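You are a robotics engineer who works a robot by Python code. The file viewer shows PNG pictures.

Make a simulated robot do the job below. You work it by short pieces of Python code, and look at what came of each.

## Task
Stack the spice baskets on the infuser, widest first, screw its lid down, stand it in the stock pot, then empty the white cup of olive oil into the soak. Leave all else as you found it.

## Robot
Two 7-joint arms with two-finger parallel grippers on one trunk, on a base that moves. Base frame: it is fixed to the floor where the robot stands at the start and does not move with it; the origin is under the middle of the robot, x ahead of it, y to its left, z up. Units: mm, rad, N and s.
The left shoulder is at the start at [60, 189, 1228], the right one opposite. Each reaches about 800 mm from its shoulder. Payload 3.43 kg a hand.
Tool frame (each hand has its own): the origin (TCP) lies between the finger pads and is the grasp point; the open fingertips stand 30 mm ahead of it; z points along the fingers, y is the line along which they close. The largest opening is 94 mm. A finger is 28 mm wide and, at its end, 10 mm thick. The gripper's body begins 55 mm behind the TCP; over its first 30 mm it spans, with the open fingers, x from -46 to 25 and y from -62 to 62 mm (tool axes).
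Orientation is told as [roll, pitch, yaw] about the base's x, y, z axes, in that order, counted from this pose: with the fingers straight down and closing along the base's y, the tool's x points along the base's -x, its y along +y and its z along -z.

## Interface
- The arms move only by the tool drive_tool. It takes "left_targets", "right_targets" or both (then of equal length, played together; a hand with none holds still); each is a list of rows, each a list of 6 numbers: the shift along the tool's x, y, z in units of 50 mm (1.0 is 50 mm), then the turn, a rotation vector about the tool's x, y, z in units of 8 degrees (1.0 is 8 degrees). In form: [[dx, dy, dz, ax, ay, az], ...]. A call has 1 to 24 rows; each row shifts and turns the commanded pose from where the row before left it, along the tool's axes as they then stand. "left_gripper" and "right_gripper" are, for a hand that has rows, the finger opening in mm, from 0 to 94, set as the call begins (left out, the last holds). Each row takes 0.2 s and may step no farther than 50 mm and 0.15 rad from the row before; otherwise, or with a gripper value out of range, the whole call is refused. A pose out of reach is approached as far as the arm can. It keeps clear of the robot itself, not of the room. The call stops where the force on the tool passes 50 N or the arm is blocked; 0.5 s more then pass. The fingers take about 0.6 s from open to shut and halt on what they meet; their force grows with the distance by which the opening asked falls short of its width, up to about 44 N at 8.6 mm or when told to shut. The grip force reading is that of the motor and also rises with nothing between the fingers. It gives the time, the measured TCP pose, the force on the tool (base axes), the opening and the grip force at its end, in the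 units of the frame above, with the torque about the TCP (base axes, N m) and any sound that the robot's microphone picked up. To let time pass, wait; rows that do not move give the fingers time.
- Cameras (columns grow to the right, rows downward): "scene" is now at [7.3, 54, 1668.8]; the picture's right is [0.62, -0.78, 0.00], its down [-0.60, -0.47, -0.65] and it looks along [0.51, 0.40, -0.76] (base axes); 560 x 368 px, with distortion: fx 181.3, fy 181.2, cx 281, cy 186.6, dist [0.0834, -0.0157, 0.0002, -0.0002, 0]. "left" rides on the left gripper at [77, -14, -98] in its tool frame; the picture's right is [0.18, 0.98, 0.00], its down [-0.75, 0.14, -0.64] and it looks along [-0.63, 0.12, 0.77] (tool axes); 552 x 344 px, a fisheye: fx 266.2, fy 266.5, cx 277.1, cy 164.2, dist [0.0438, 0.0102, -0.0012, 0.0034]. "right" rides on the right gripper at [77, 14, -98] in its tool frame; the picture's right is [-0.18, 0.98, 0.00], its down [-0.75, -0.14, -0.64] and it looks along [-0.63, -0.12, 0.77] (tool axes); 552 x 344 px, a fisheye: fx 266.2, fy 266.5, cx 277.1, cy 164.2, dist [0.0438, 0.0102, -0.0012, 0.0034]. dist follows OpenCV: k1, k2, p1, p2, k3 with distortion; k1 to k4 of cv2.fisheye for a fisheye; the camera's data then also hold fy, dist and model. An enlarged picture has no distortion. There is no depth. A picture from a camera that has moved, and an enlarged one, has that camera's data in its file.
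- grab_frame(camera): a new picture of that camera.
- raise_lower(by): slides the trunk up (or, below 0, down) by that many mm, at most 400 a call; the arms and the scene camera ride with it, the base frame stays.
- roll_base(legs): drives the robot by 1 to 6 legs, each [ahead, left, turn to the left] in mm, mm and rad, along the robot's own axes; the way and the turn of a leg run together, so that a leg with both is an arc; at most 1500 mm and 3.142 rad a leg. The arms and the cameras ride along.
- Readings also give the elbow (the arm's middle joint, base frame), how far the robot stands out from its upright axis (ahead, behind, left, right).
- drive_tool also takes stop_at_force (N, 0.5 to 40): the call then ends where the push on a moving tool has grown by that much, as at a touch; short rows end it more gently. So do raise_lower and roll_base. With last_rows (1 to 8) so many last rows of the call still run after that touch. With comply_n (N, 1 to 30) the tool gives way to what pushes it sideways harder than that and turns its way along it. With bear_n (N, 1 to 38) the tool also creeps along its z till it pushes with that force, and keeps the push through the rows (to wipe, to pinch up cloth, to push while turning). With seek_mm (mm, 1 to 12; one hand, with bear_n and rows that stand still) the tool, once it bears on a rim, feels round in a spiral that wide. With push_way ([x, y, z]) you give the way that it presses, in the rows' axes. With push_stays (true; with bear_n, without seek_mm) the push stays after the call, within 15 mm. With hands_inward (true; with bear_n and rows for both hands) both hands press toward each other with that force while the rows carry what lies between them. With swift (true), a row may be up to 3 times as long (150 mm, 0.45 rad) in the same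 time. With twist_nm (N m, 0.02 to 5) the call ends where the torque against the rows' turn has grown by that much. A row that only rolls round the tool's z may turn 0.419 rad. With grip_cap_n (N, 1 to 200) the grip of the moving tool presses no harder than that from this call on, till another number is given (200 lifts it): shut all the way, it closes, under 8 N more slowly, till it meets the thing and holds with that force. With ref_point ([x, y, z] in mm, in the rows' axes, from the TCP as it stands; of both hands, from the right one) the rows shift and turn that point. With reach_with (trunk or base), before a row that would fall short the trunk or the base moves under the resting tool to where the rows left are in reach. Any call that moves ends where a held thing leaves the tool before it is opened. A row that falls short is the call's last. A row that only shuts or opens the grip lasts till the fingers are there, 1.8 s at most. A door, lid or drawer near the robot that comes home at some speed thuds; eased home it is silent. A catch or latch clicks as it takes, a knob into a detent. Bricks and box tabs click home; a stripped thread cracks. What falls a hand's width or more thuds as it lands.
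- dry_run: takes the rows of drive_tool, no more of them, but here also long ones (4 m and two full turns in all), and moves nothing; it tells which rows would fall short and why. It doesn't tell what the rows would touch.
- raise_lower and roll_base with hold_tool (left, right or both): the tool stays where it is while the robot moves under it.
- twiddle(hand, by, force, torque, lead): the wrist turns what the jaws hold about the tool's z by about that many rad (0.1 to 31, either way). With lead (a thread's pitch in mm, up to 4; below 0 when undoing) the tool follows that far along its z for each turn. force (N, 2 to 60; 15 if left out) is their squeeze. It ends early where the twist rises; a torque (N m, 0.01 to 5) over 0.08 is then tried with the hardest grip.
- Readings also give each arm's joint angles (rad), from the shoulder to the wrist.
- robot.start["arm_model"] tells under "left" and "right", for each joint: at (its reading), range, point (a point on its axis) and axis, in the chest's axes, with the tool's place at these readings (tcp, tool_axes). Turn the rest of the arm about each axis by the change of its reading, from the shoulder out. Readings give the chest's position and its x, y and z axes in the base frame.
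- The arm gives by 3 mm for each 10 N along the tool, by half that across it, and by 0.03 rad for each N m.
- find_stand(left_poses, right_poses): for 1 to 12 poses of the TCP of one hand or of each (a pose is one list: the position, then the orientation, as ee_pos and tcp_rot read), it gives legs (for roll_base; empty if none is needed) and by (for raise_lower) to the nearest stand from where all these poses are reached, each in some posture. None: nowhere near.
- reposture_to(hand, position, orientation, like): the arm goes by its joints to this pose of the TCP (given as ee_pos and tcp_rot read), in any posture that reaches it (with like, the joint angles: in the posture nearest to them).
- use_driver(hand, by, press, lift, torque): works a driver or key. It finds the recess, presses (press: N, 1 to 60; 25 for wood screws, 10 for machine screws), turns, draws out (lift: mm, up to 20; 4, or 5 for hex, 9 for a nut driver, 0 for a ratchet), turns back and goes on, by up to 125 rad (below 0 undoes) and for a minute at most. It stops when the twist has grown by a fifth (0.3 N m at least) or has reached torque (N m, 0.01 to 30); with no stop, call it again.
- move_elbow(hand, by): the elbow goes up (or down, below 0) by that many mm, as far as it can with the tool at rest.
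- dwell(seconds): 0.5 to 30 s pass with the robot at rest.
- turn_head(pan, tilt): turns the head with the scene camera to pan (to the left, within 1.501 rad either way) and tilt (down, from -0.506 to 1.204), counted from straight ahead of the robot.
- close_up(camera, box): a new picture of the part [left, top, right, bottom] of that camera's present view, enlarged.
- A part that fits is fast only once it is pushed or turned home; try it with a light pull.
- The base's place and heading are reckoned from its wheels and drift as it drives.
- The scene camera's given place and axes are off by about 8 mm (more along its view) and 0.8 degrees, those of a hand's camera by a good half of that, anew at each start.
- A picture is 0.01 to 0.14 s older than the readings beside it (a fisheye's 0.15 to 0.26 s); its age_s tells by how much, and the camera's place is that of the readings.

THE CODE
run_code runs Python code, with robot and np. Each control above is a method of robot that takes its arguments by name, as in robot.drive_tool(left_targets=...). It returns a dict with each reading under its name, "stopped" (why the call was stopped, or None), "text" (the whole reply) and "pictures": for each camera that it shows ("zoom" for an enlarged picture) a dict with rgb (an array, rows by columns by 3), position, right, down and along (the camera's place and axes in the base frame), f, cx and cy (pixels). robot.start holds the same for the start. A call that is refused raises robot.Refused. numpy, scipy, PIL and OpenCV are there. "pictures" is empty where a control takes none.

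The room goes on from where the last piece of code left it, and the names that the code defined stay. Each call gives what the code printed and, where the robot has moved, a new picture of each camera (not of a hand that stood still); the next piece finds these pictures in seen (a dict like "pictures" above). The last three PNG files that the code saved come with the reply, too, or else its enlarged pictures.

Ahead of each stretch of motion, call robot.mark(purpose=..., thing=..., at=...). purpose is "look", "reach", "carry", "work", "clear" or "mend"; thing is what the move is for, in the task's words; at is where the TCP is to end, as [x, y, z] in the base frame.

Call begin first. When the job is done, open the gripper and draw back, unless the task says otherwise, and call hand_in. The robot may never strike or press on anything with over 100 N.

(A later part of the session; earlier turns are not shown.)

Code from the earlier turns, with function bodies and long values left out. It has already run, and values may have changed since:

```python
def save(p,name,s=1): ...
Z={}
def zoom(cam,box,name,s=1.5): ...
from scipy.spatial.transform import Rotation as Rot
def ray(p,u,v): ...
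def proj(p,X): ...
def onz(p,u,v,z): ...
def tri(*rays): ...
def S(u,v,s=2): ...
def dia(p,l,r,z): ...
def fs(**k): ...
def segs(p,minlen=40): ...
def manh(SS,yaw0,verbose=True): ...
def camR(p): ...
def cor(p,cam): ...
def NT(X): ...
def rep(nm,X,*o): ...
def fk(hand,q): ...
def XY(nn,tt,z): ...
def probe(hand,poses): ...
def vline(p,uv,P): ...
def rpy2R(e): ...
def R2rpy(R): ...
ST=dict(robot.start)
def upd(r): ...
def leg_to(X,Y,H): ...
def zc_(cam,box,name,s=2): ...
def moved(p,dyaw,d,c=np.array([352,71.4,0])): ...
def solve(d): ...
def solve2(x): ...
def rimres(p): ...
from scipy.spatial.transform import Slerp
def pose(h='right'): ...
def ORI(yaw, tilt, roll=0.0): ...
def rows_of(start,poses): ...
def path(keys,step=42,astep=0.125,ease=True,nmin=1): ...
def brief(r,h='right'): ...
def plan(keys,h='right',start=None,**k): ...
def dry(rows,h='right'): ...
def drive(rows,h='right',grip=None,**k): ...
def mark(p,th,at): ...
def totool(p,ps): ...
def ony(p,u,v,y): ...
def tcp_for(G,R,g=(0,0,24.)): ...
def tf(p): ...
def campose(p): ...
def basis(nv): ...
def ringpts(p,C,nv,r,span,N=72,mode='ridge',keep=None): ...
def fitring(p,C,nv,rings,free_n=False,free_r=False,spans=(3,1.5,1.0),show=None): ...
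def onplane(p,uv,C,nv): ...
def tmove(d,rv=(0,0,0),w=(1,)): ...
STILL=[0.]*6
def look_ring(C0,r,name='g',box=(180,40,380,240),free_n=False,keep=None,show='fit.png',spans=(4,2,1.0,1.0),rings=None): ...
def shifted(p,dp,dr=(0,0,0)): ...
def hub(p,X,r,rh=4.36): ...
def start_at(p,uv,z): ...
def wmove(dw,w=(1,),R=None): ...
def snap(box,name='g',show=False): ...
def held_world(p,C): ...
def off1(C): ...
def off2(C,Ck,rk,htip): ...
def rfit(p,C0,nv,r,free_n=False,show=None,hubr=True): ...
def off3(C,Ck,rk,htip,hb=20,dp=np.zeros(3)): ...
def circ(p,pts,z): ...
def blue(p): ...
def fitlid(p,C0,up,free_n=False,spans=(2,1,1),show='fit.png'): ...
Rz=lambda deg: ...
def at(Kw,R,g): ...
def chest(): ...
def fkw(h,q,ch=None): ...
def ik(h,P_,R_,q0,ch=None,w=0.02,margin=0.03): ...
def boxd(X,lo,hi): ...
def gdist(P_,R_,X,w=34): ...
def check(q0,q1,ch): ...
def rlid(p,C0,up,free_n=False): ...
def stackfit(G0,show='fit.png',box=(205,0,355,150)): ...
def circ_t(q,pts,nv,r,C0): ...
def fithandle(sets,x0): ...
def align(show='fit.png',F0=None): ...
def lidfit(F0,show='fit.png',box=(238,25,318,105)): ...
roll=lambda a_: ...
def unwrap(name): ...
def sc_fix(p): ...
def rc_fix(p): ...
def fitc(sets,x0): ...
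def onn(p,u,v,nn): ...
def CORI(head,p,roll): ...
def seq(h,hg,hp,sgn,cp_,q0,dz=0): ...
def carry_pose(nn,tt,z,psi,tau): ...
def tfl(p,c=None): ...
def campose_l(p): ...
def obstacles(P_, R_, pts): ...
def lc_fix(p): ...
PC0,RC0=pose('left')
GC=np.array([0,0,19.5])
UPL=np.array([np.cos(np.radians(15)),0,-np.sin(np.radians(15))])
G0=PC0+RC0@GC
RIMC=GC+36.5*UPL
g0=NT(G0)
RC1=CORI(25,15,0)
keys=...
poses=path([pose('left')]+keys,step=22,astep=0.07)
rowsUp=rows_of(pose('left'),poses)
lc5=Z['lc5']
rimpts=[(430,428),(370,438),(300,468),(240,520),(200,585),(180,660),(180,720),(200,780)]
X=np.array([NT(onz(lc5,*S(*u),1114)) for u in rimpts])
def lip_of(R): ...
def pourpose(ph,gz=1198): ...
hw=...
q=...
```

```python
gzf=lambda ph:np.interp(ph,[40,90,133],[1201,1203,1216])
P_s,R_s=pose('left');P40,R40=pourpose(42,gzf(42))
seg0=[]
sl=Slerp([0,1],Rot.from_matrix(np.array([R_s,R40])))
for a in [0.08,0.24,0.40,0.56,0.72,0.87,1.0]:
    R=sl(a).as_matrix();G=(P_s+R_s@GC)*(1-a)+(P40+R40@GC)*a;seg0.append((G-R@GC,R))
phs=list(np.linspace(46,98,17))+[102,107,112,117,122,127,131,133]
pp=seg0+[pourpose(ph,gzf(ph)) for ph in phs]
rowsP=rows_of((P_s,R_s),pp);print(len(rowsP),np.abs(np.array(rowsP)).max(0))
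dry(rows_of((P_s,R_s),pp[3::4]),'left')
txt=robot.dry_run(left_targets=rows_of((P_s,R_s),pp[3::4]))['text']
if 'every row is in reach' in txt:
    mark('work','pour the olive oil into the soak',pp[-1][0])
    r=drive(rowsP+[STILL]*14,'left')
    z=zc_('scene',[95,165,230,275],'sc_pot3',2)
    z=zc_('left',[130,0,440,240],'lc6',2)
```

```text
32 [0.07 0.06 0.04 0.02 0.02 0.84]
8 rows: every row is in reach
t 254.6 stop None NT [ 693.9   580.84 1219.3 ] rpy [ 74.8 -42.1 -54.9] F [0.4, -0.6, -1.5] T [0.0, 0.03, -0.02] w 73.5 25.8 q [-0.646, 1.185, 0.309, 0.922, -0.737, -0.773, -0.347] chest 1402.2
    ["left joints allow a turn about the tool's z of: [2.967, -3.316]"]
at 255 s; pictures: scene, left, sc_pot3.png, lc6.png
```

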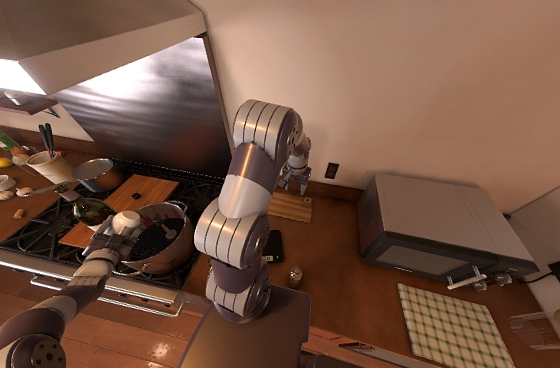

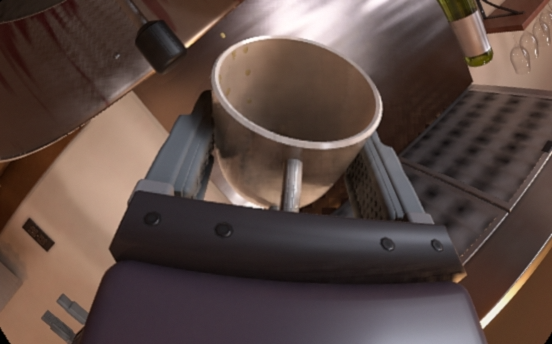

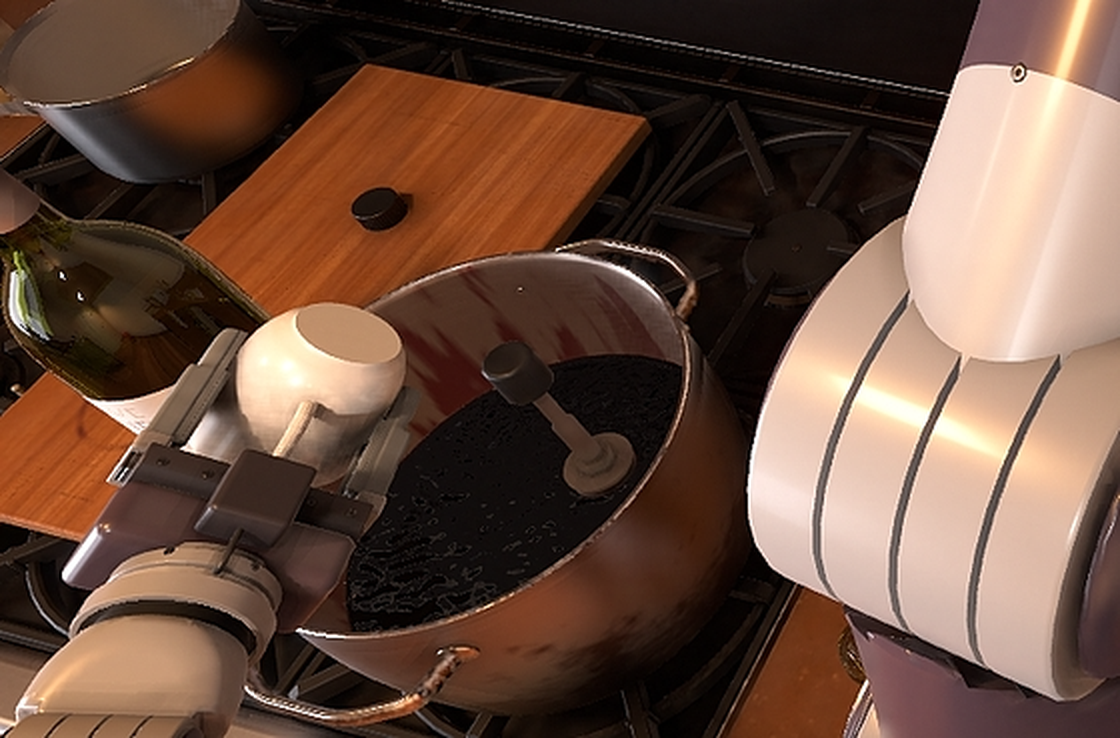

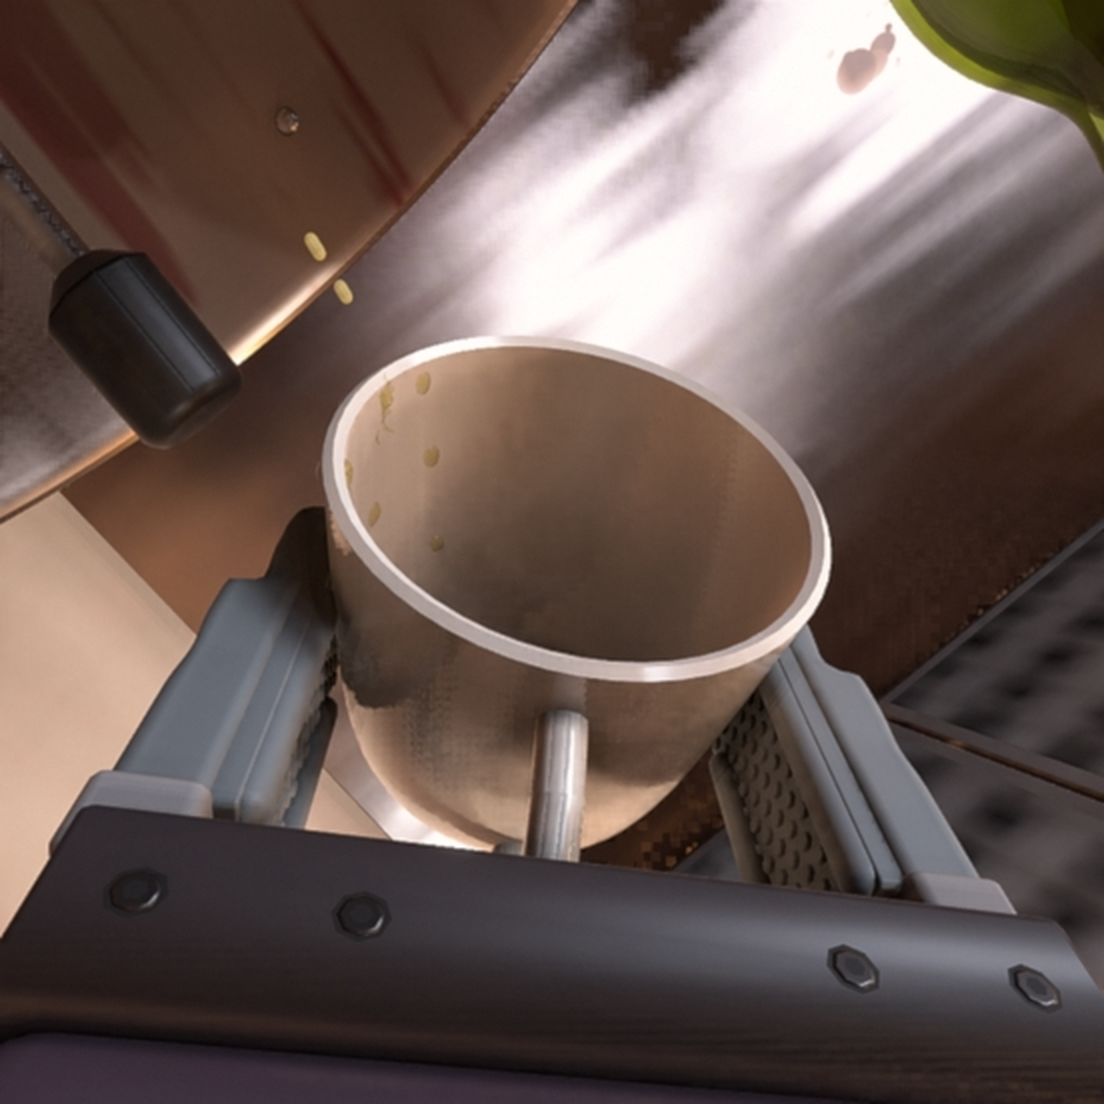

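```python
r=upd(robot.dwell(seconds=4));brief(r,'left')
z=zc_('left',[130,0,440,240],'lc7',2)
```

```text
t 262.8 stop None NT [ 693.9   580.84 1219.3 ] rpy [ 74.8 -42.1 -54.9] F [0.1, 0.7, -2.2] T [0.01, 0.04, -0.01] w 73.5 26.0 q [-0.646, 1.185, 0.309, 0.922, -0.737, -0.773, -0.347] chest 1402.2
at 263 s; pictures: scene, lc7.png
```

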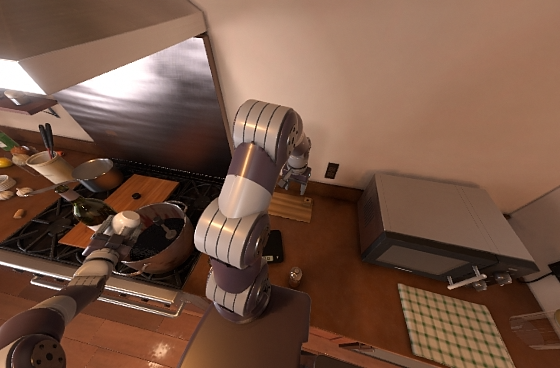

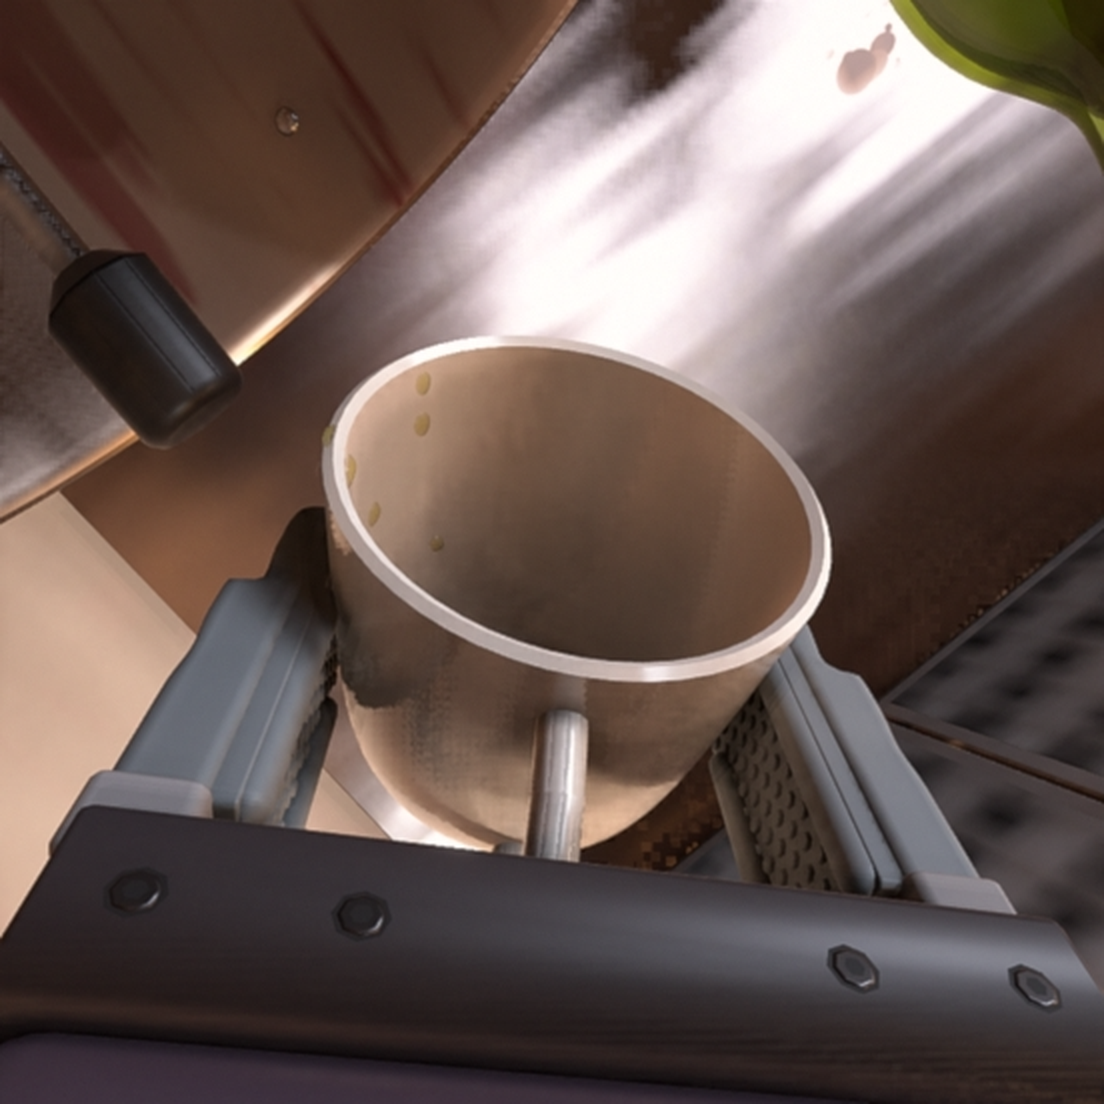

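```python
st=pose('left')
keysB=[pourpose(110,1213),pourpose(80,1207),pourpose(45,1205),at(XY(718,532,1208),CORI(23,15,-12),GC),at(XY(700,470,1208),CORI(13,15,0),GC),at(XY(684,395,1195),CORI(-3,15,0),GC),at(XY(g0[0]-2,g0[1]+3,1120),CORI(-10,15,0),GC),at(XY(g0[0],g0[1],1020),RC0,GC),at(XY(g0[0],g0[1],g0[2]+12),RC0,GC)]
pb=path([st]+keysB,step=30,astep=0.135)
rowsB=rows_of(st,pb);print(len(rowsB))
for P,R in pb: print(NT(P+R@GC).round(),round(np.degrees(np.arccos(np.clip((R@UPL)[2],-1,1)))),end='; ')
sub=pb[1::2]+([pb[-1]] if len(pb)%2 else [])
txt=robot.dry_run(left_targets=rows_of(st,sub))['text'];print(txt)
```

```text
30
[ 714.  587. 1215.] 123; [ 718.  582. 1214.] 116; [ 721.  578. 1214.] 109; [ 725.  573. 1212.] 102; [ 728.  569. 1211.] 95; [ 731.  564. 1209.] 88; [ 733.  560. 1207.] 81; [ 733.  557. 1207.] 74; [ 734.  554. 1206.] 66; [ 735.  552. 1206.] 59; [ 735.  550. 1205.] 52; [ 735.  548. 1205.] 44; [ 733.  545. 1205.] 37; [ 730.  543. 1206.] 30; [ 726.  540. 1207.] 23; [ 721.  535. 1208.] 16; [ 715.  525. 1208.] 9; [ 707.  498. 1208.] 4; [ 700.  469. 1208.] 0; [ 693.  438. 1206.] 0; [ 686.  408. 1200.] 0; [ 683.  385. 1184.] 0; [ 685.  374. 1157.] 0; [ 686.  367. 1128.] 0; [ 687.  365. 1099.] 0; [ 688.  364. 1069.] 0; [ 688.  363. 1040.] 0; [ 689.  363. 1010.] 0; [689. 363. 981.] 0; [689. 363. 966.] 0; every row is in reach
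at 266 s; pictures: scene
```

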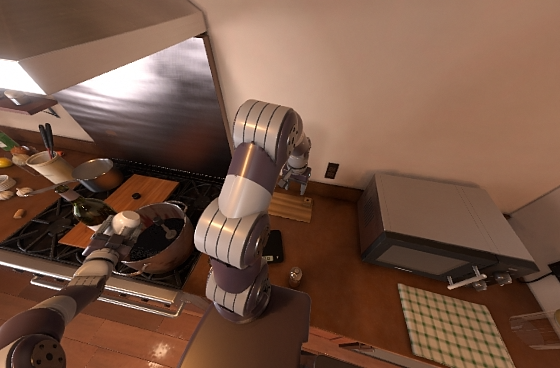

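```python
mark('carry','white cup back to its place',PC0)
r=drive(rowsB[:22],'left')
if not r['stopped']:
    rows=plan(keysB[-3:],h='left',step=30,astep=0.1)
    r=drive(rows+[STILL]*2,'left')
    print(NT(PC0),NT(pose('left')[0]),np.degrees(Rot.from_matrix(RC0.T@pose('left')[1]).as_rotvec()))
    z=zc_('left',[150,0,420,230],'lc8',2)
```

```text
t 271.5 stop None NT [ 664.9   389.47 1190.9 ] rpy [   0.2   75.1 -183.9] F [-0.4, -1.0, -1.8] T [-0.01, 0.03, -0.02] w 73.5 25.7 q [-0.695, 0.771, 0.846, 1.086, -1.107, -1.082, -2.738] chest 1402.4
    ["left joints allow a turn about the tool's z of: [0.349, -5.76]"]
t 274.5 stop None NT [669.61 366.   969.2 ] rpy [  0.5  75.  168.4] F [0.7, 0.2, -2.3] T [0.02, 0.06, -0.02] w 73.5 25.5 q [-0.705, 1.792, 0.41, 0.445, -1.257, -1.114, -2.655] chest 1400.7
    ["left joints allow a turn about the tool's z of: [0.349, -2.793]"]
[670.12 367.13 959.4 ] [669.61 366.   969.2 ] [-0.11  0.11  0.  ]
at 275 s; pictures: scene, left, lc8.png
```

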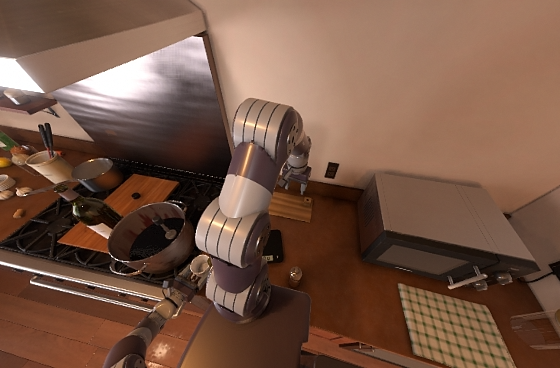

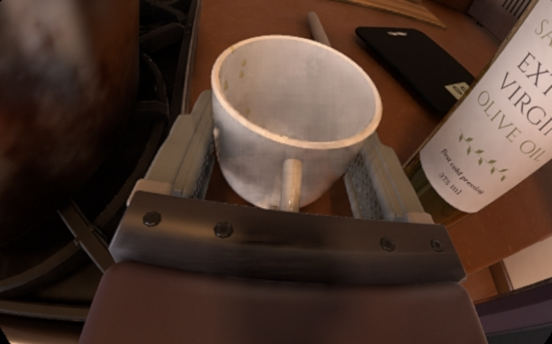

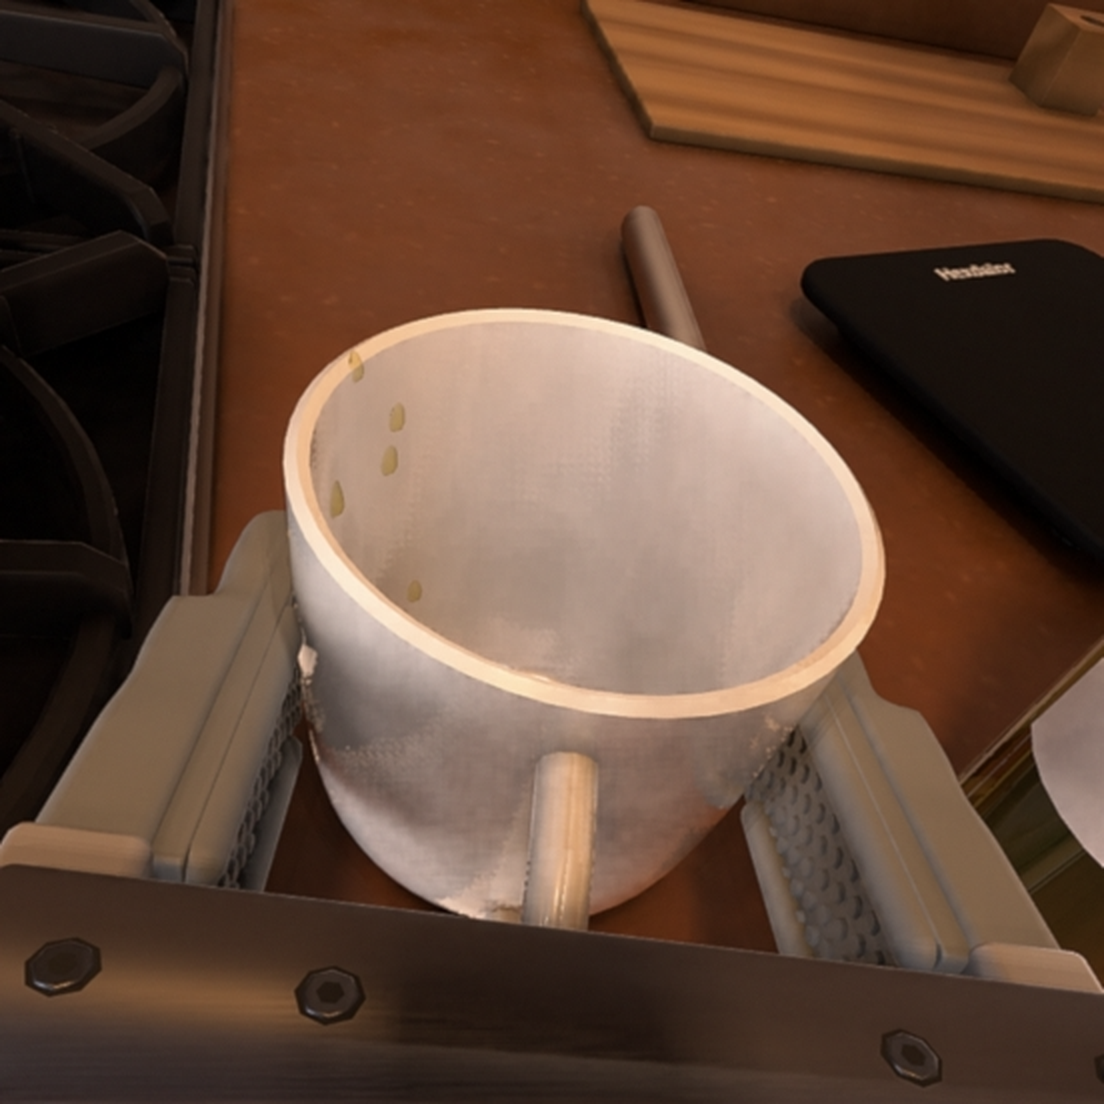

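```python
P,R=pose('left')
d=PC0-P;d[2]-=3
r=drive(wmove(d,w=(3,3,2,1.5,1,1,1,1),R=R)+[STILL]*2,'left',stop_at_force=3)
```

```text
t 280.2 stop None NT [671.02 367.68 961.7 ] rpy [  0.5  75.1 168.2] F [0.7, -0.2, -1.9] T [-0.01, 0.04, -0.01] w 73.5 25.9 q [-0.707, 1.855, 0.335, 0.438, -1.262, -1.108, -2.637] chest 1397.1
    ["left joints allow a turn about the tool's z of: [0.0, -0.524]"]
at 280 s; pictures: scene, left
```

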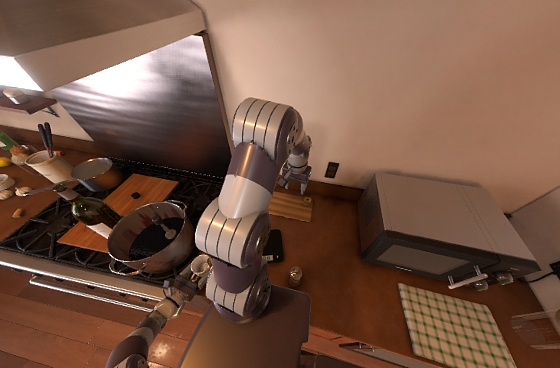

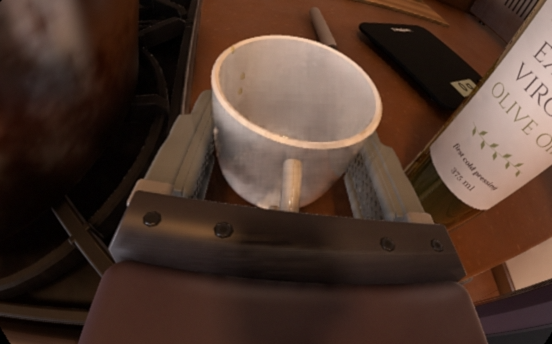

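```python
P,R=pose('left')
r=drive(wmove([0,0,-4.5],w=(1,1,1,1),R=R)+[STILL]*3,'left',stop_at_force=3)
print(r['text'][:600])
```

```text
t 285.3 stop None NT [671.02 367.68 961.7 ] rpy [  0.3  75.1 168.2] F [-0.6, -0.1, -2.1] T [-0.01, 0.04, 0.02] w 73.5 26.1 q [-0.707, 1.855, 0.337, 0.438, -1.262, -1.108, -2.637] chest 1397.1
    ["left joints allow a turn about the tool's z of: [0.0, -0.524]"]
t: 285.3
left_ee_pos: [597.4, 478.1, 961.7]
left_tcp_rot: [0.005, 1.311, 3.11]
left_ft_force: [-0.6, -0.1, -2.1]
left_mean force: [0.07, -0.18, -1.23]
left_torque: [-0.01, 0.04, 0.02]
left_width: 73.5
left_gripper_force: 26.1
left_joint angles: [-0.707, 1.855, 0.337, 0.438, -1.262, -1.108, -2.637]
left_elbow: [315.2, 346.2, 1235.4]
right_ee_pos: [953.2, 188.8, 1286.0]
right_tcp_rot: [0.001, -0.107, -0.033]
right_ft_force: [-0.2, -0.1, -0.6]
right_mean force: [-0.08, -0.02, -0.35]
right_torque: [0.02, -0.02, 0.01]
right_width: 55.8
right_gripper_force: 0.0
right_joint angles: [1.745, 0.204, 0.4
at 285 s; pictures: scene
```

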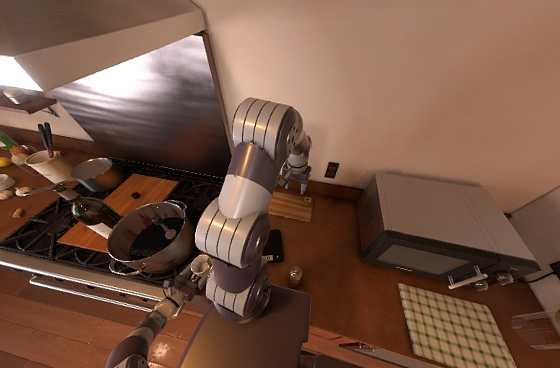

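```python
P,R=pose('left')
print(robot.dry_run(left_targets=wmove([0,0,-5],w=(1,1),R=R))['text'])
z=zc_('left',[150,0,420,230],'lc9',2)
import cv2
a=cv2.cvtColor(Z['lc4']['rgb'],cv2.COLOR_RGB2GRAY).astype(np.float32)
for nm in ['lc8','lc9']:
    b=cv2.cvtColor(Z[nm]['rgb'],cv2.COLOR_RGB2GRAY).astype(np.float32)
    for (x0,y0,x1,y1) in [(305,80,345,115),(465,108,530,138),(20,180,90,240),(135,150,250,230)]:
        T=a[y0:y1,x0:x1];m=cv2.matchTemplate(b,T,cv2.TM_CCOEFF_NORMED);_,v,_,loc=cv2.minMaxLoc(m);print(nm,loc[0]-x0,loc[1]-y0,round(v,2))
print(r['text'][600:])
```

```text
every row is in reach
lc8 -6 15 0.99
lc8 -10 13 0.98
lc8 1 15 0.97
lc8 0 0 0.99
lc9 0 4 0.99
lc9 -1 3 0.98
lc9 1 5 0.96
lc9 0 0 1.0
56, 1.695, -0.005, 0.679, 0.044]
right_elbow: [712.8, 186.3, 1656.3]
left joints allow a turn about the tool's z of: [0.0, -0.524]
trunk travel left (down, up): [-974.0, 16.0]
robot x, y, heading: [379.1, 93.7, 1.752]
stands out: [438.0, 258.0, 278.0, 622.0]
chest position: [382.6, 93.9, 1397.1]
chest axes: [[-0.1788, 0.9839, -0.0005], [-0.9839, -0.1788, 0.0021], [0.002, 0.0009, 1.0]]
head pan, tilt: [-1.351, 0.848]
at 289 s; pictures: scene, lc9.png
```

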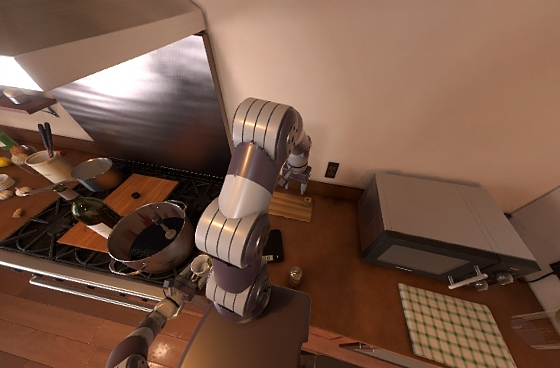

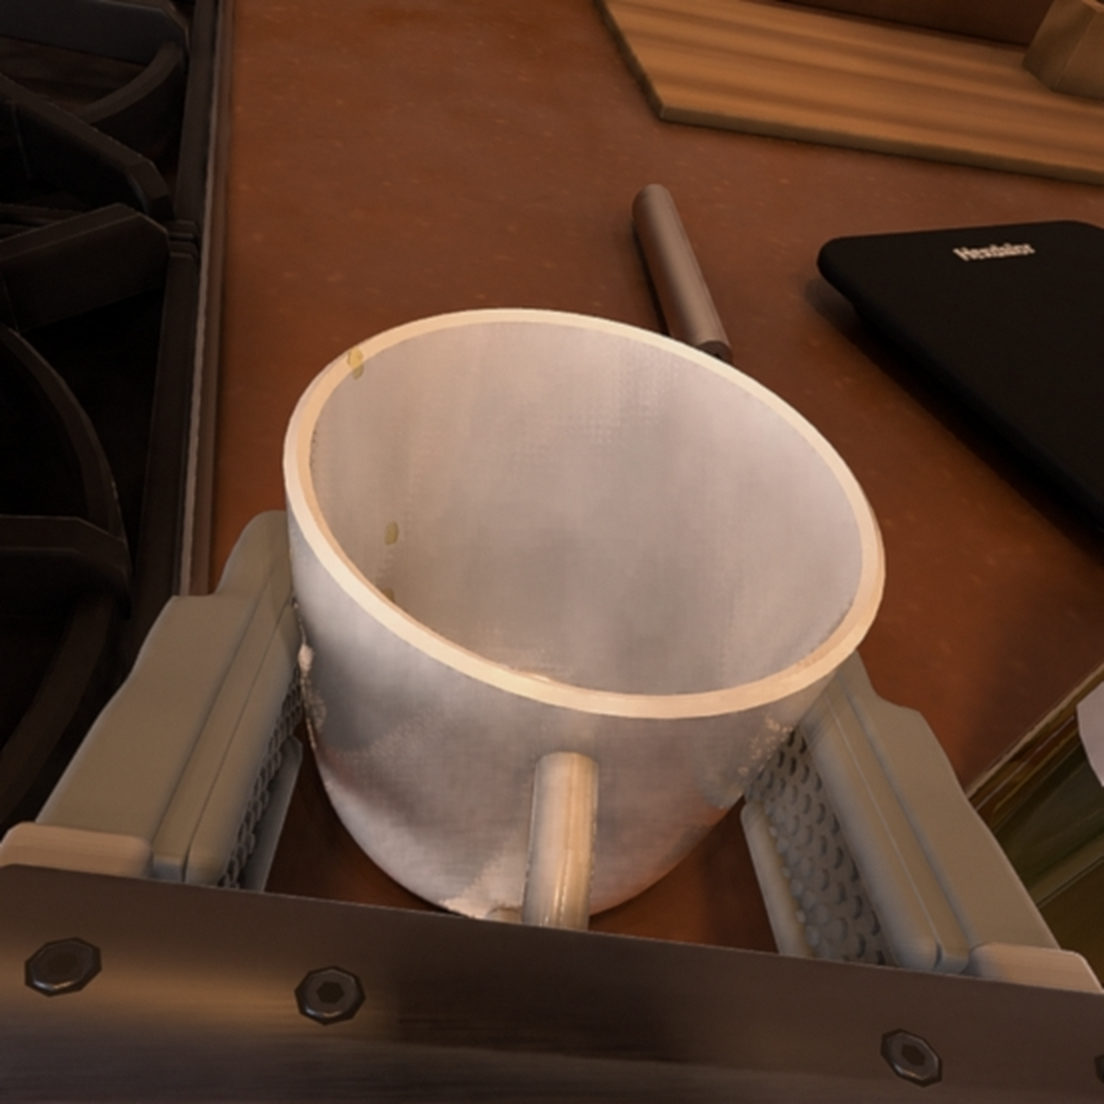

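```python
r=upd(robot.raise_lower(by=-4,stop_at_force=3));brief(r,'left')
r=upd(robot.dwell(seconds=0.6));print([l for l in r['text'].split('\n') if l.startswith('left_') and 'force' in l])
def shift(nm):
    zc_('left',[150,0,420,230],nm,1)
    b=cv2.cvtColor(Z[nm]['rgb'],cv2.COLOR_RGB2GRAY).astype(np.float32)
    for (x0,y0,x1,y1) in [(305,80,345,115),(465,108,530,138),(20,180,90,240),(135,150,250,230)]:
        T=a[y0:y1,x0:x1];m=cv2.matchTemplate(b,T,cv2.TM_CCOEFF_NORMED);_,v,_,loc=cv2.minMaxLoc(m);print(nm,loc[0]-x0,loc[1]-y0,round(v,2))
shift('lc10')
```

```text
t 293.3 stop the force on the tool changed by as much as was asked; the commanded pose is now the measured one NT [671.51 366.99 960.4 ] rpy [  0.3  75.2 168.3] F [0.6, -0.6, -0.7] T [-0.03, -0.02, 0.01] w 73.5 25.6 q [-0.707, 1.881, 0.305, 0.435, -1.265, -1.107, -2.63] chest 1398.8
    ['stopped: the force on the tool changed by as much as was asked; the commanded pose is now the measured one']
['left_ft_force: [-0.3, -0.3, -0.3]', 'left_mean force: [-0.01, -0.3, -0.04]', 'left_gripper_force: 25.8']
lc10 1 3 1.0
lc10 1 2 0.97
lc10 1 3 0.98
lc10 0 0 1.0
at 294 s; pictures: scene, lc10.png
```

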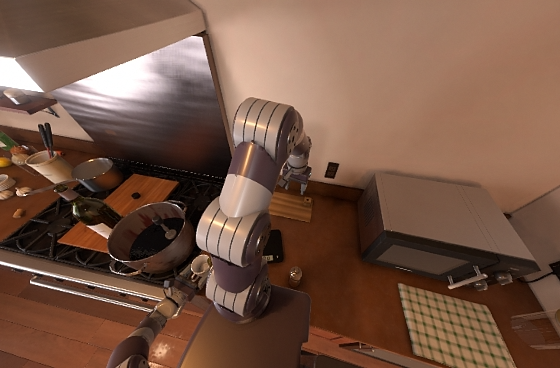

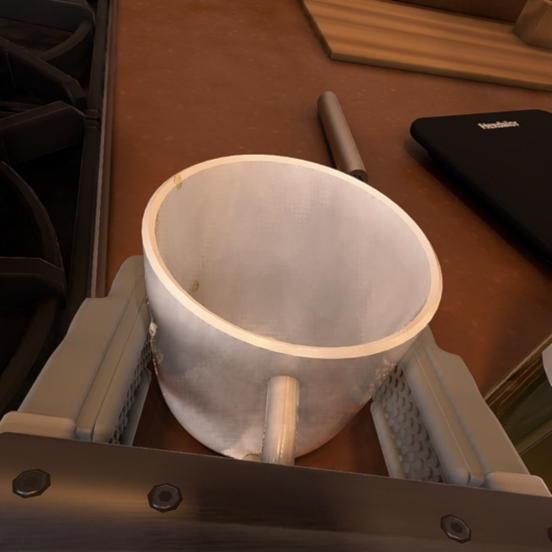

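```python
P,R=pose('left')
rowsW=tmove([0,0,-145],w=(0.4,0.8,1,1,1,1,0.6))
txt=robot.dry_run(left_targets=rowsW)['text'];print(txt)
if 'every row is in reach' in txt:
    mark('clear','white cup',P+R@np.array([0,0,-145]))
    r=drive([STILL]*2+rowsW+[STILL]*2,'left',grip=94)
    z=zc_('scene',[110,185,245,305],'sc_end',2)
    z=zc_('left',[60,0,492,300],'lc11',2)
```

```text
every row is in reach
t 300.4 stop None NT [536.46 396.98 998.1 ] rpy [  0.3  75.1 168.3] F [0.9, -0.6, 0.2] T [0.0, 0.01, 0.05] w 93.8 0.0 q [-0.38, 1.463, 0.668, 0.737, -1.484, -1.276, -2.857] chest 1398.8
    ["left joints allow a turn about the tool's z of: [0.175, -5.934]"]
at 301 s; pictures: scene, left, sc_end.png, lc11.png
```

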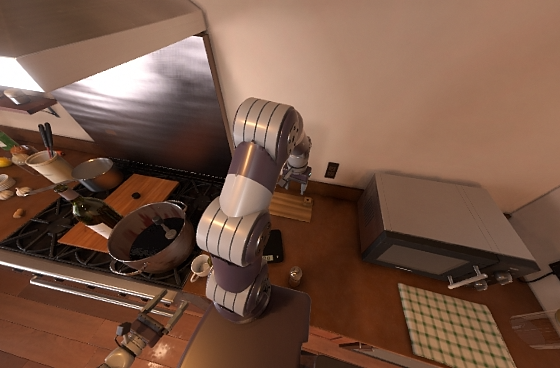

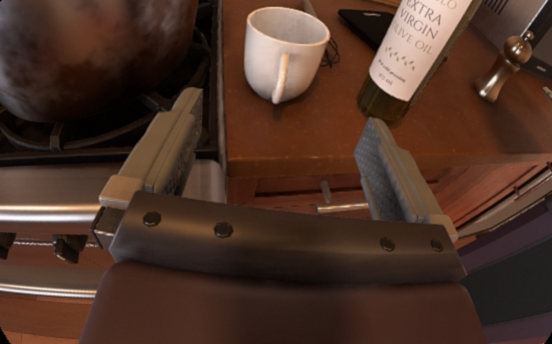

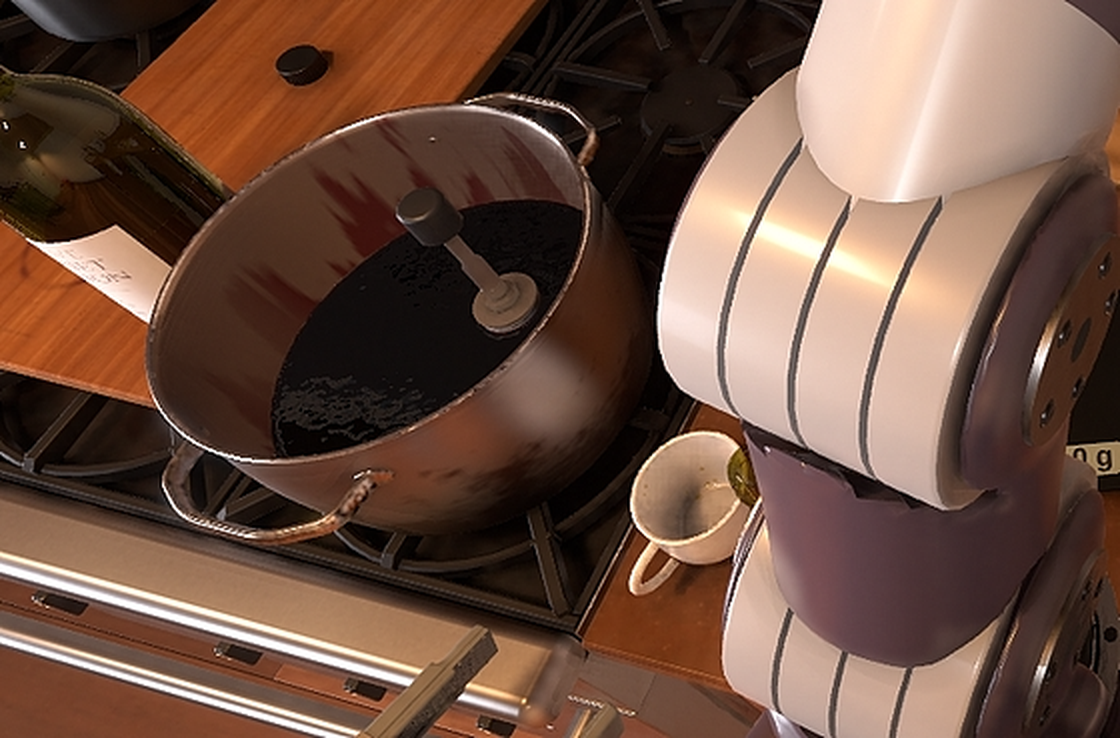

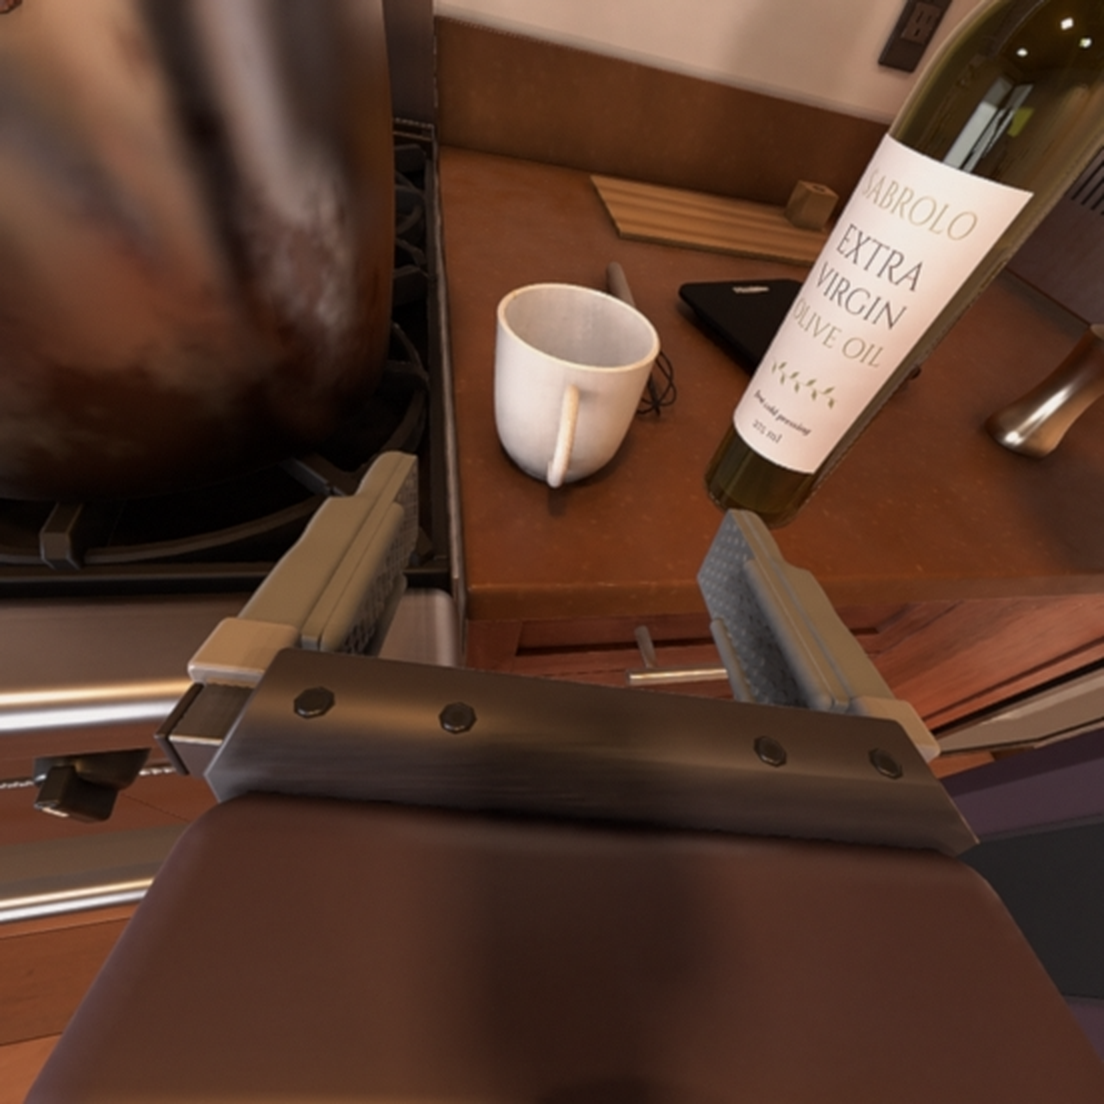

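Request:
hand_in()

```text
Handed in.
```

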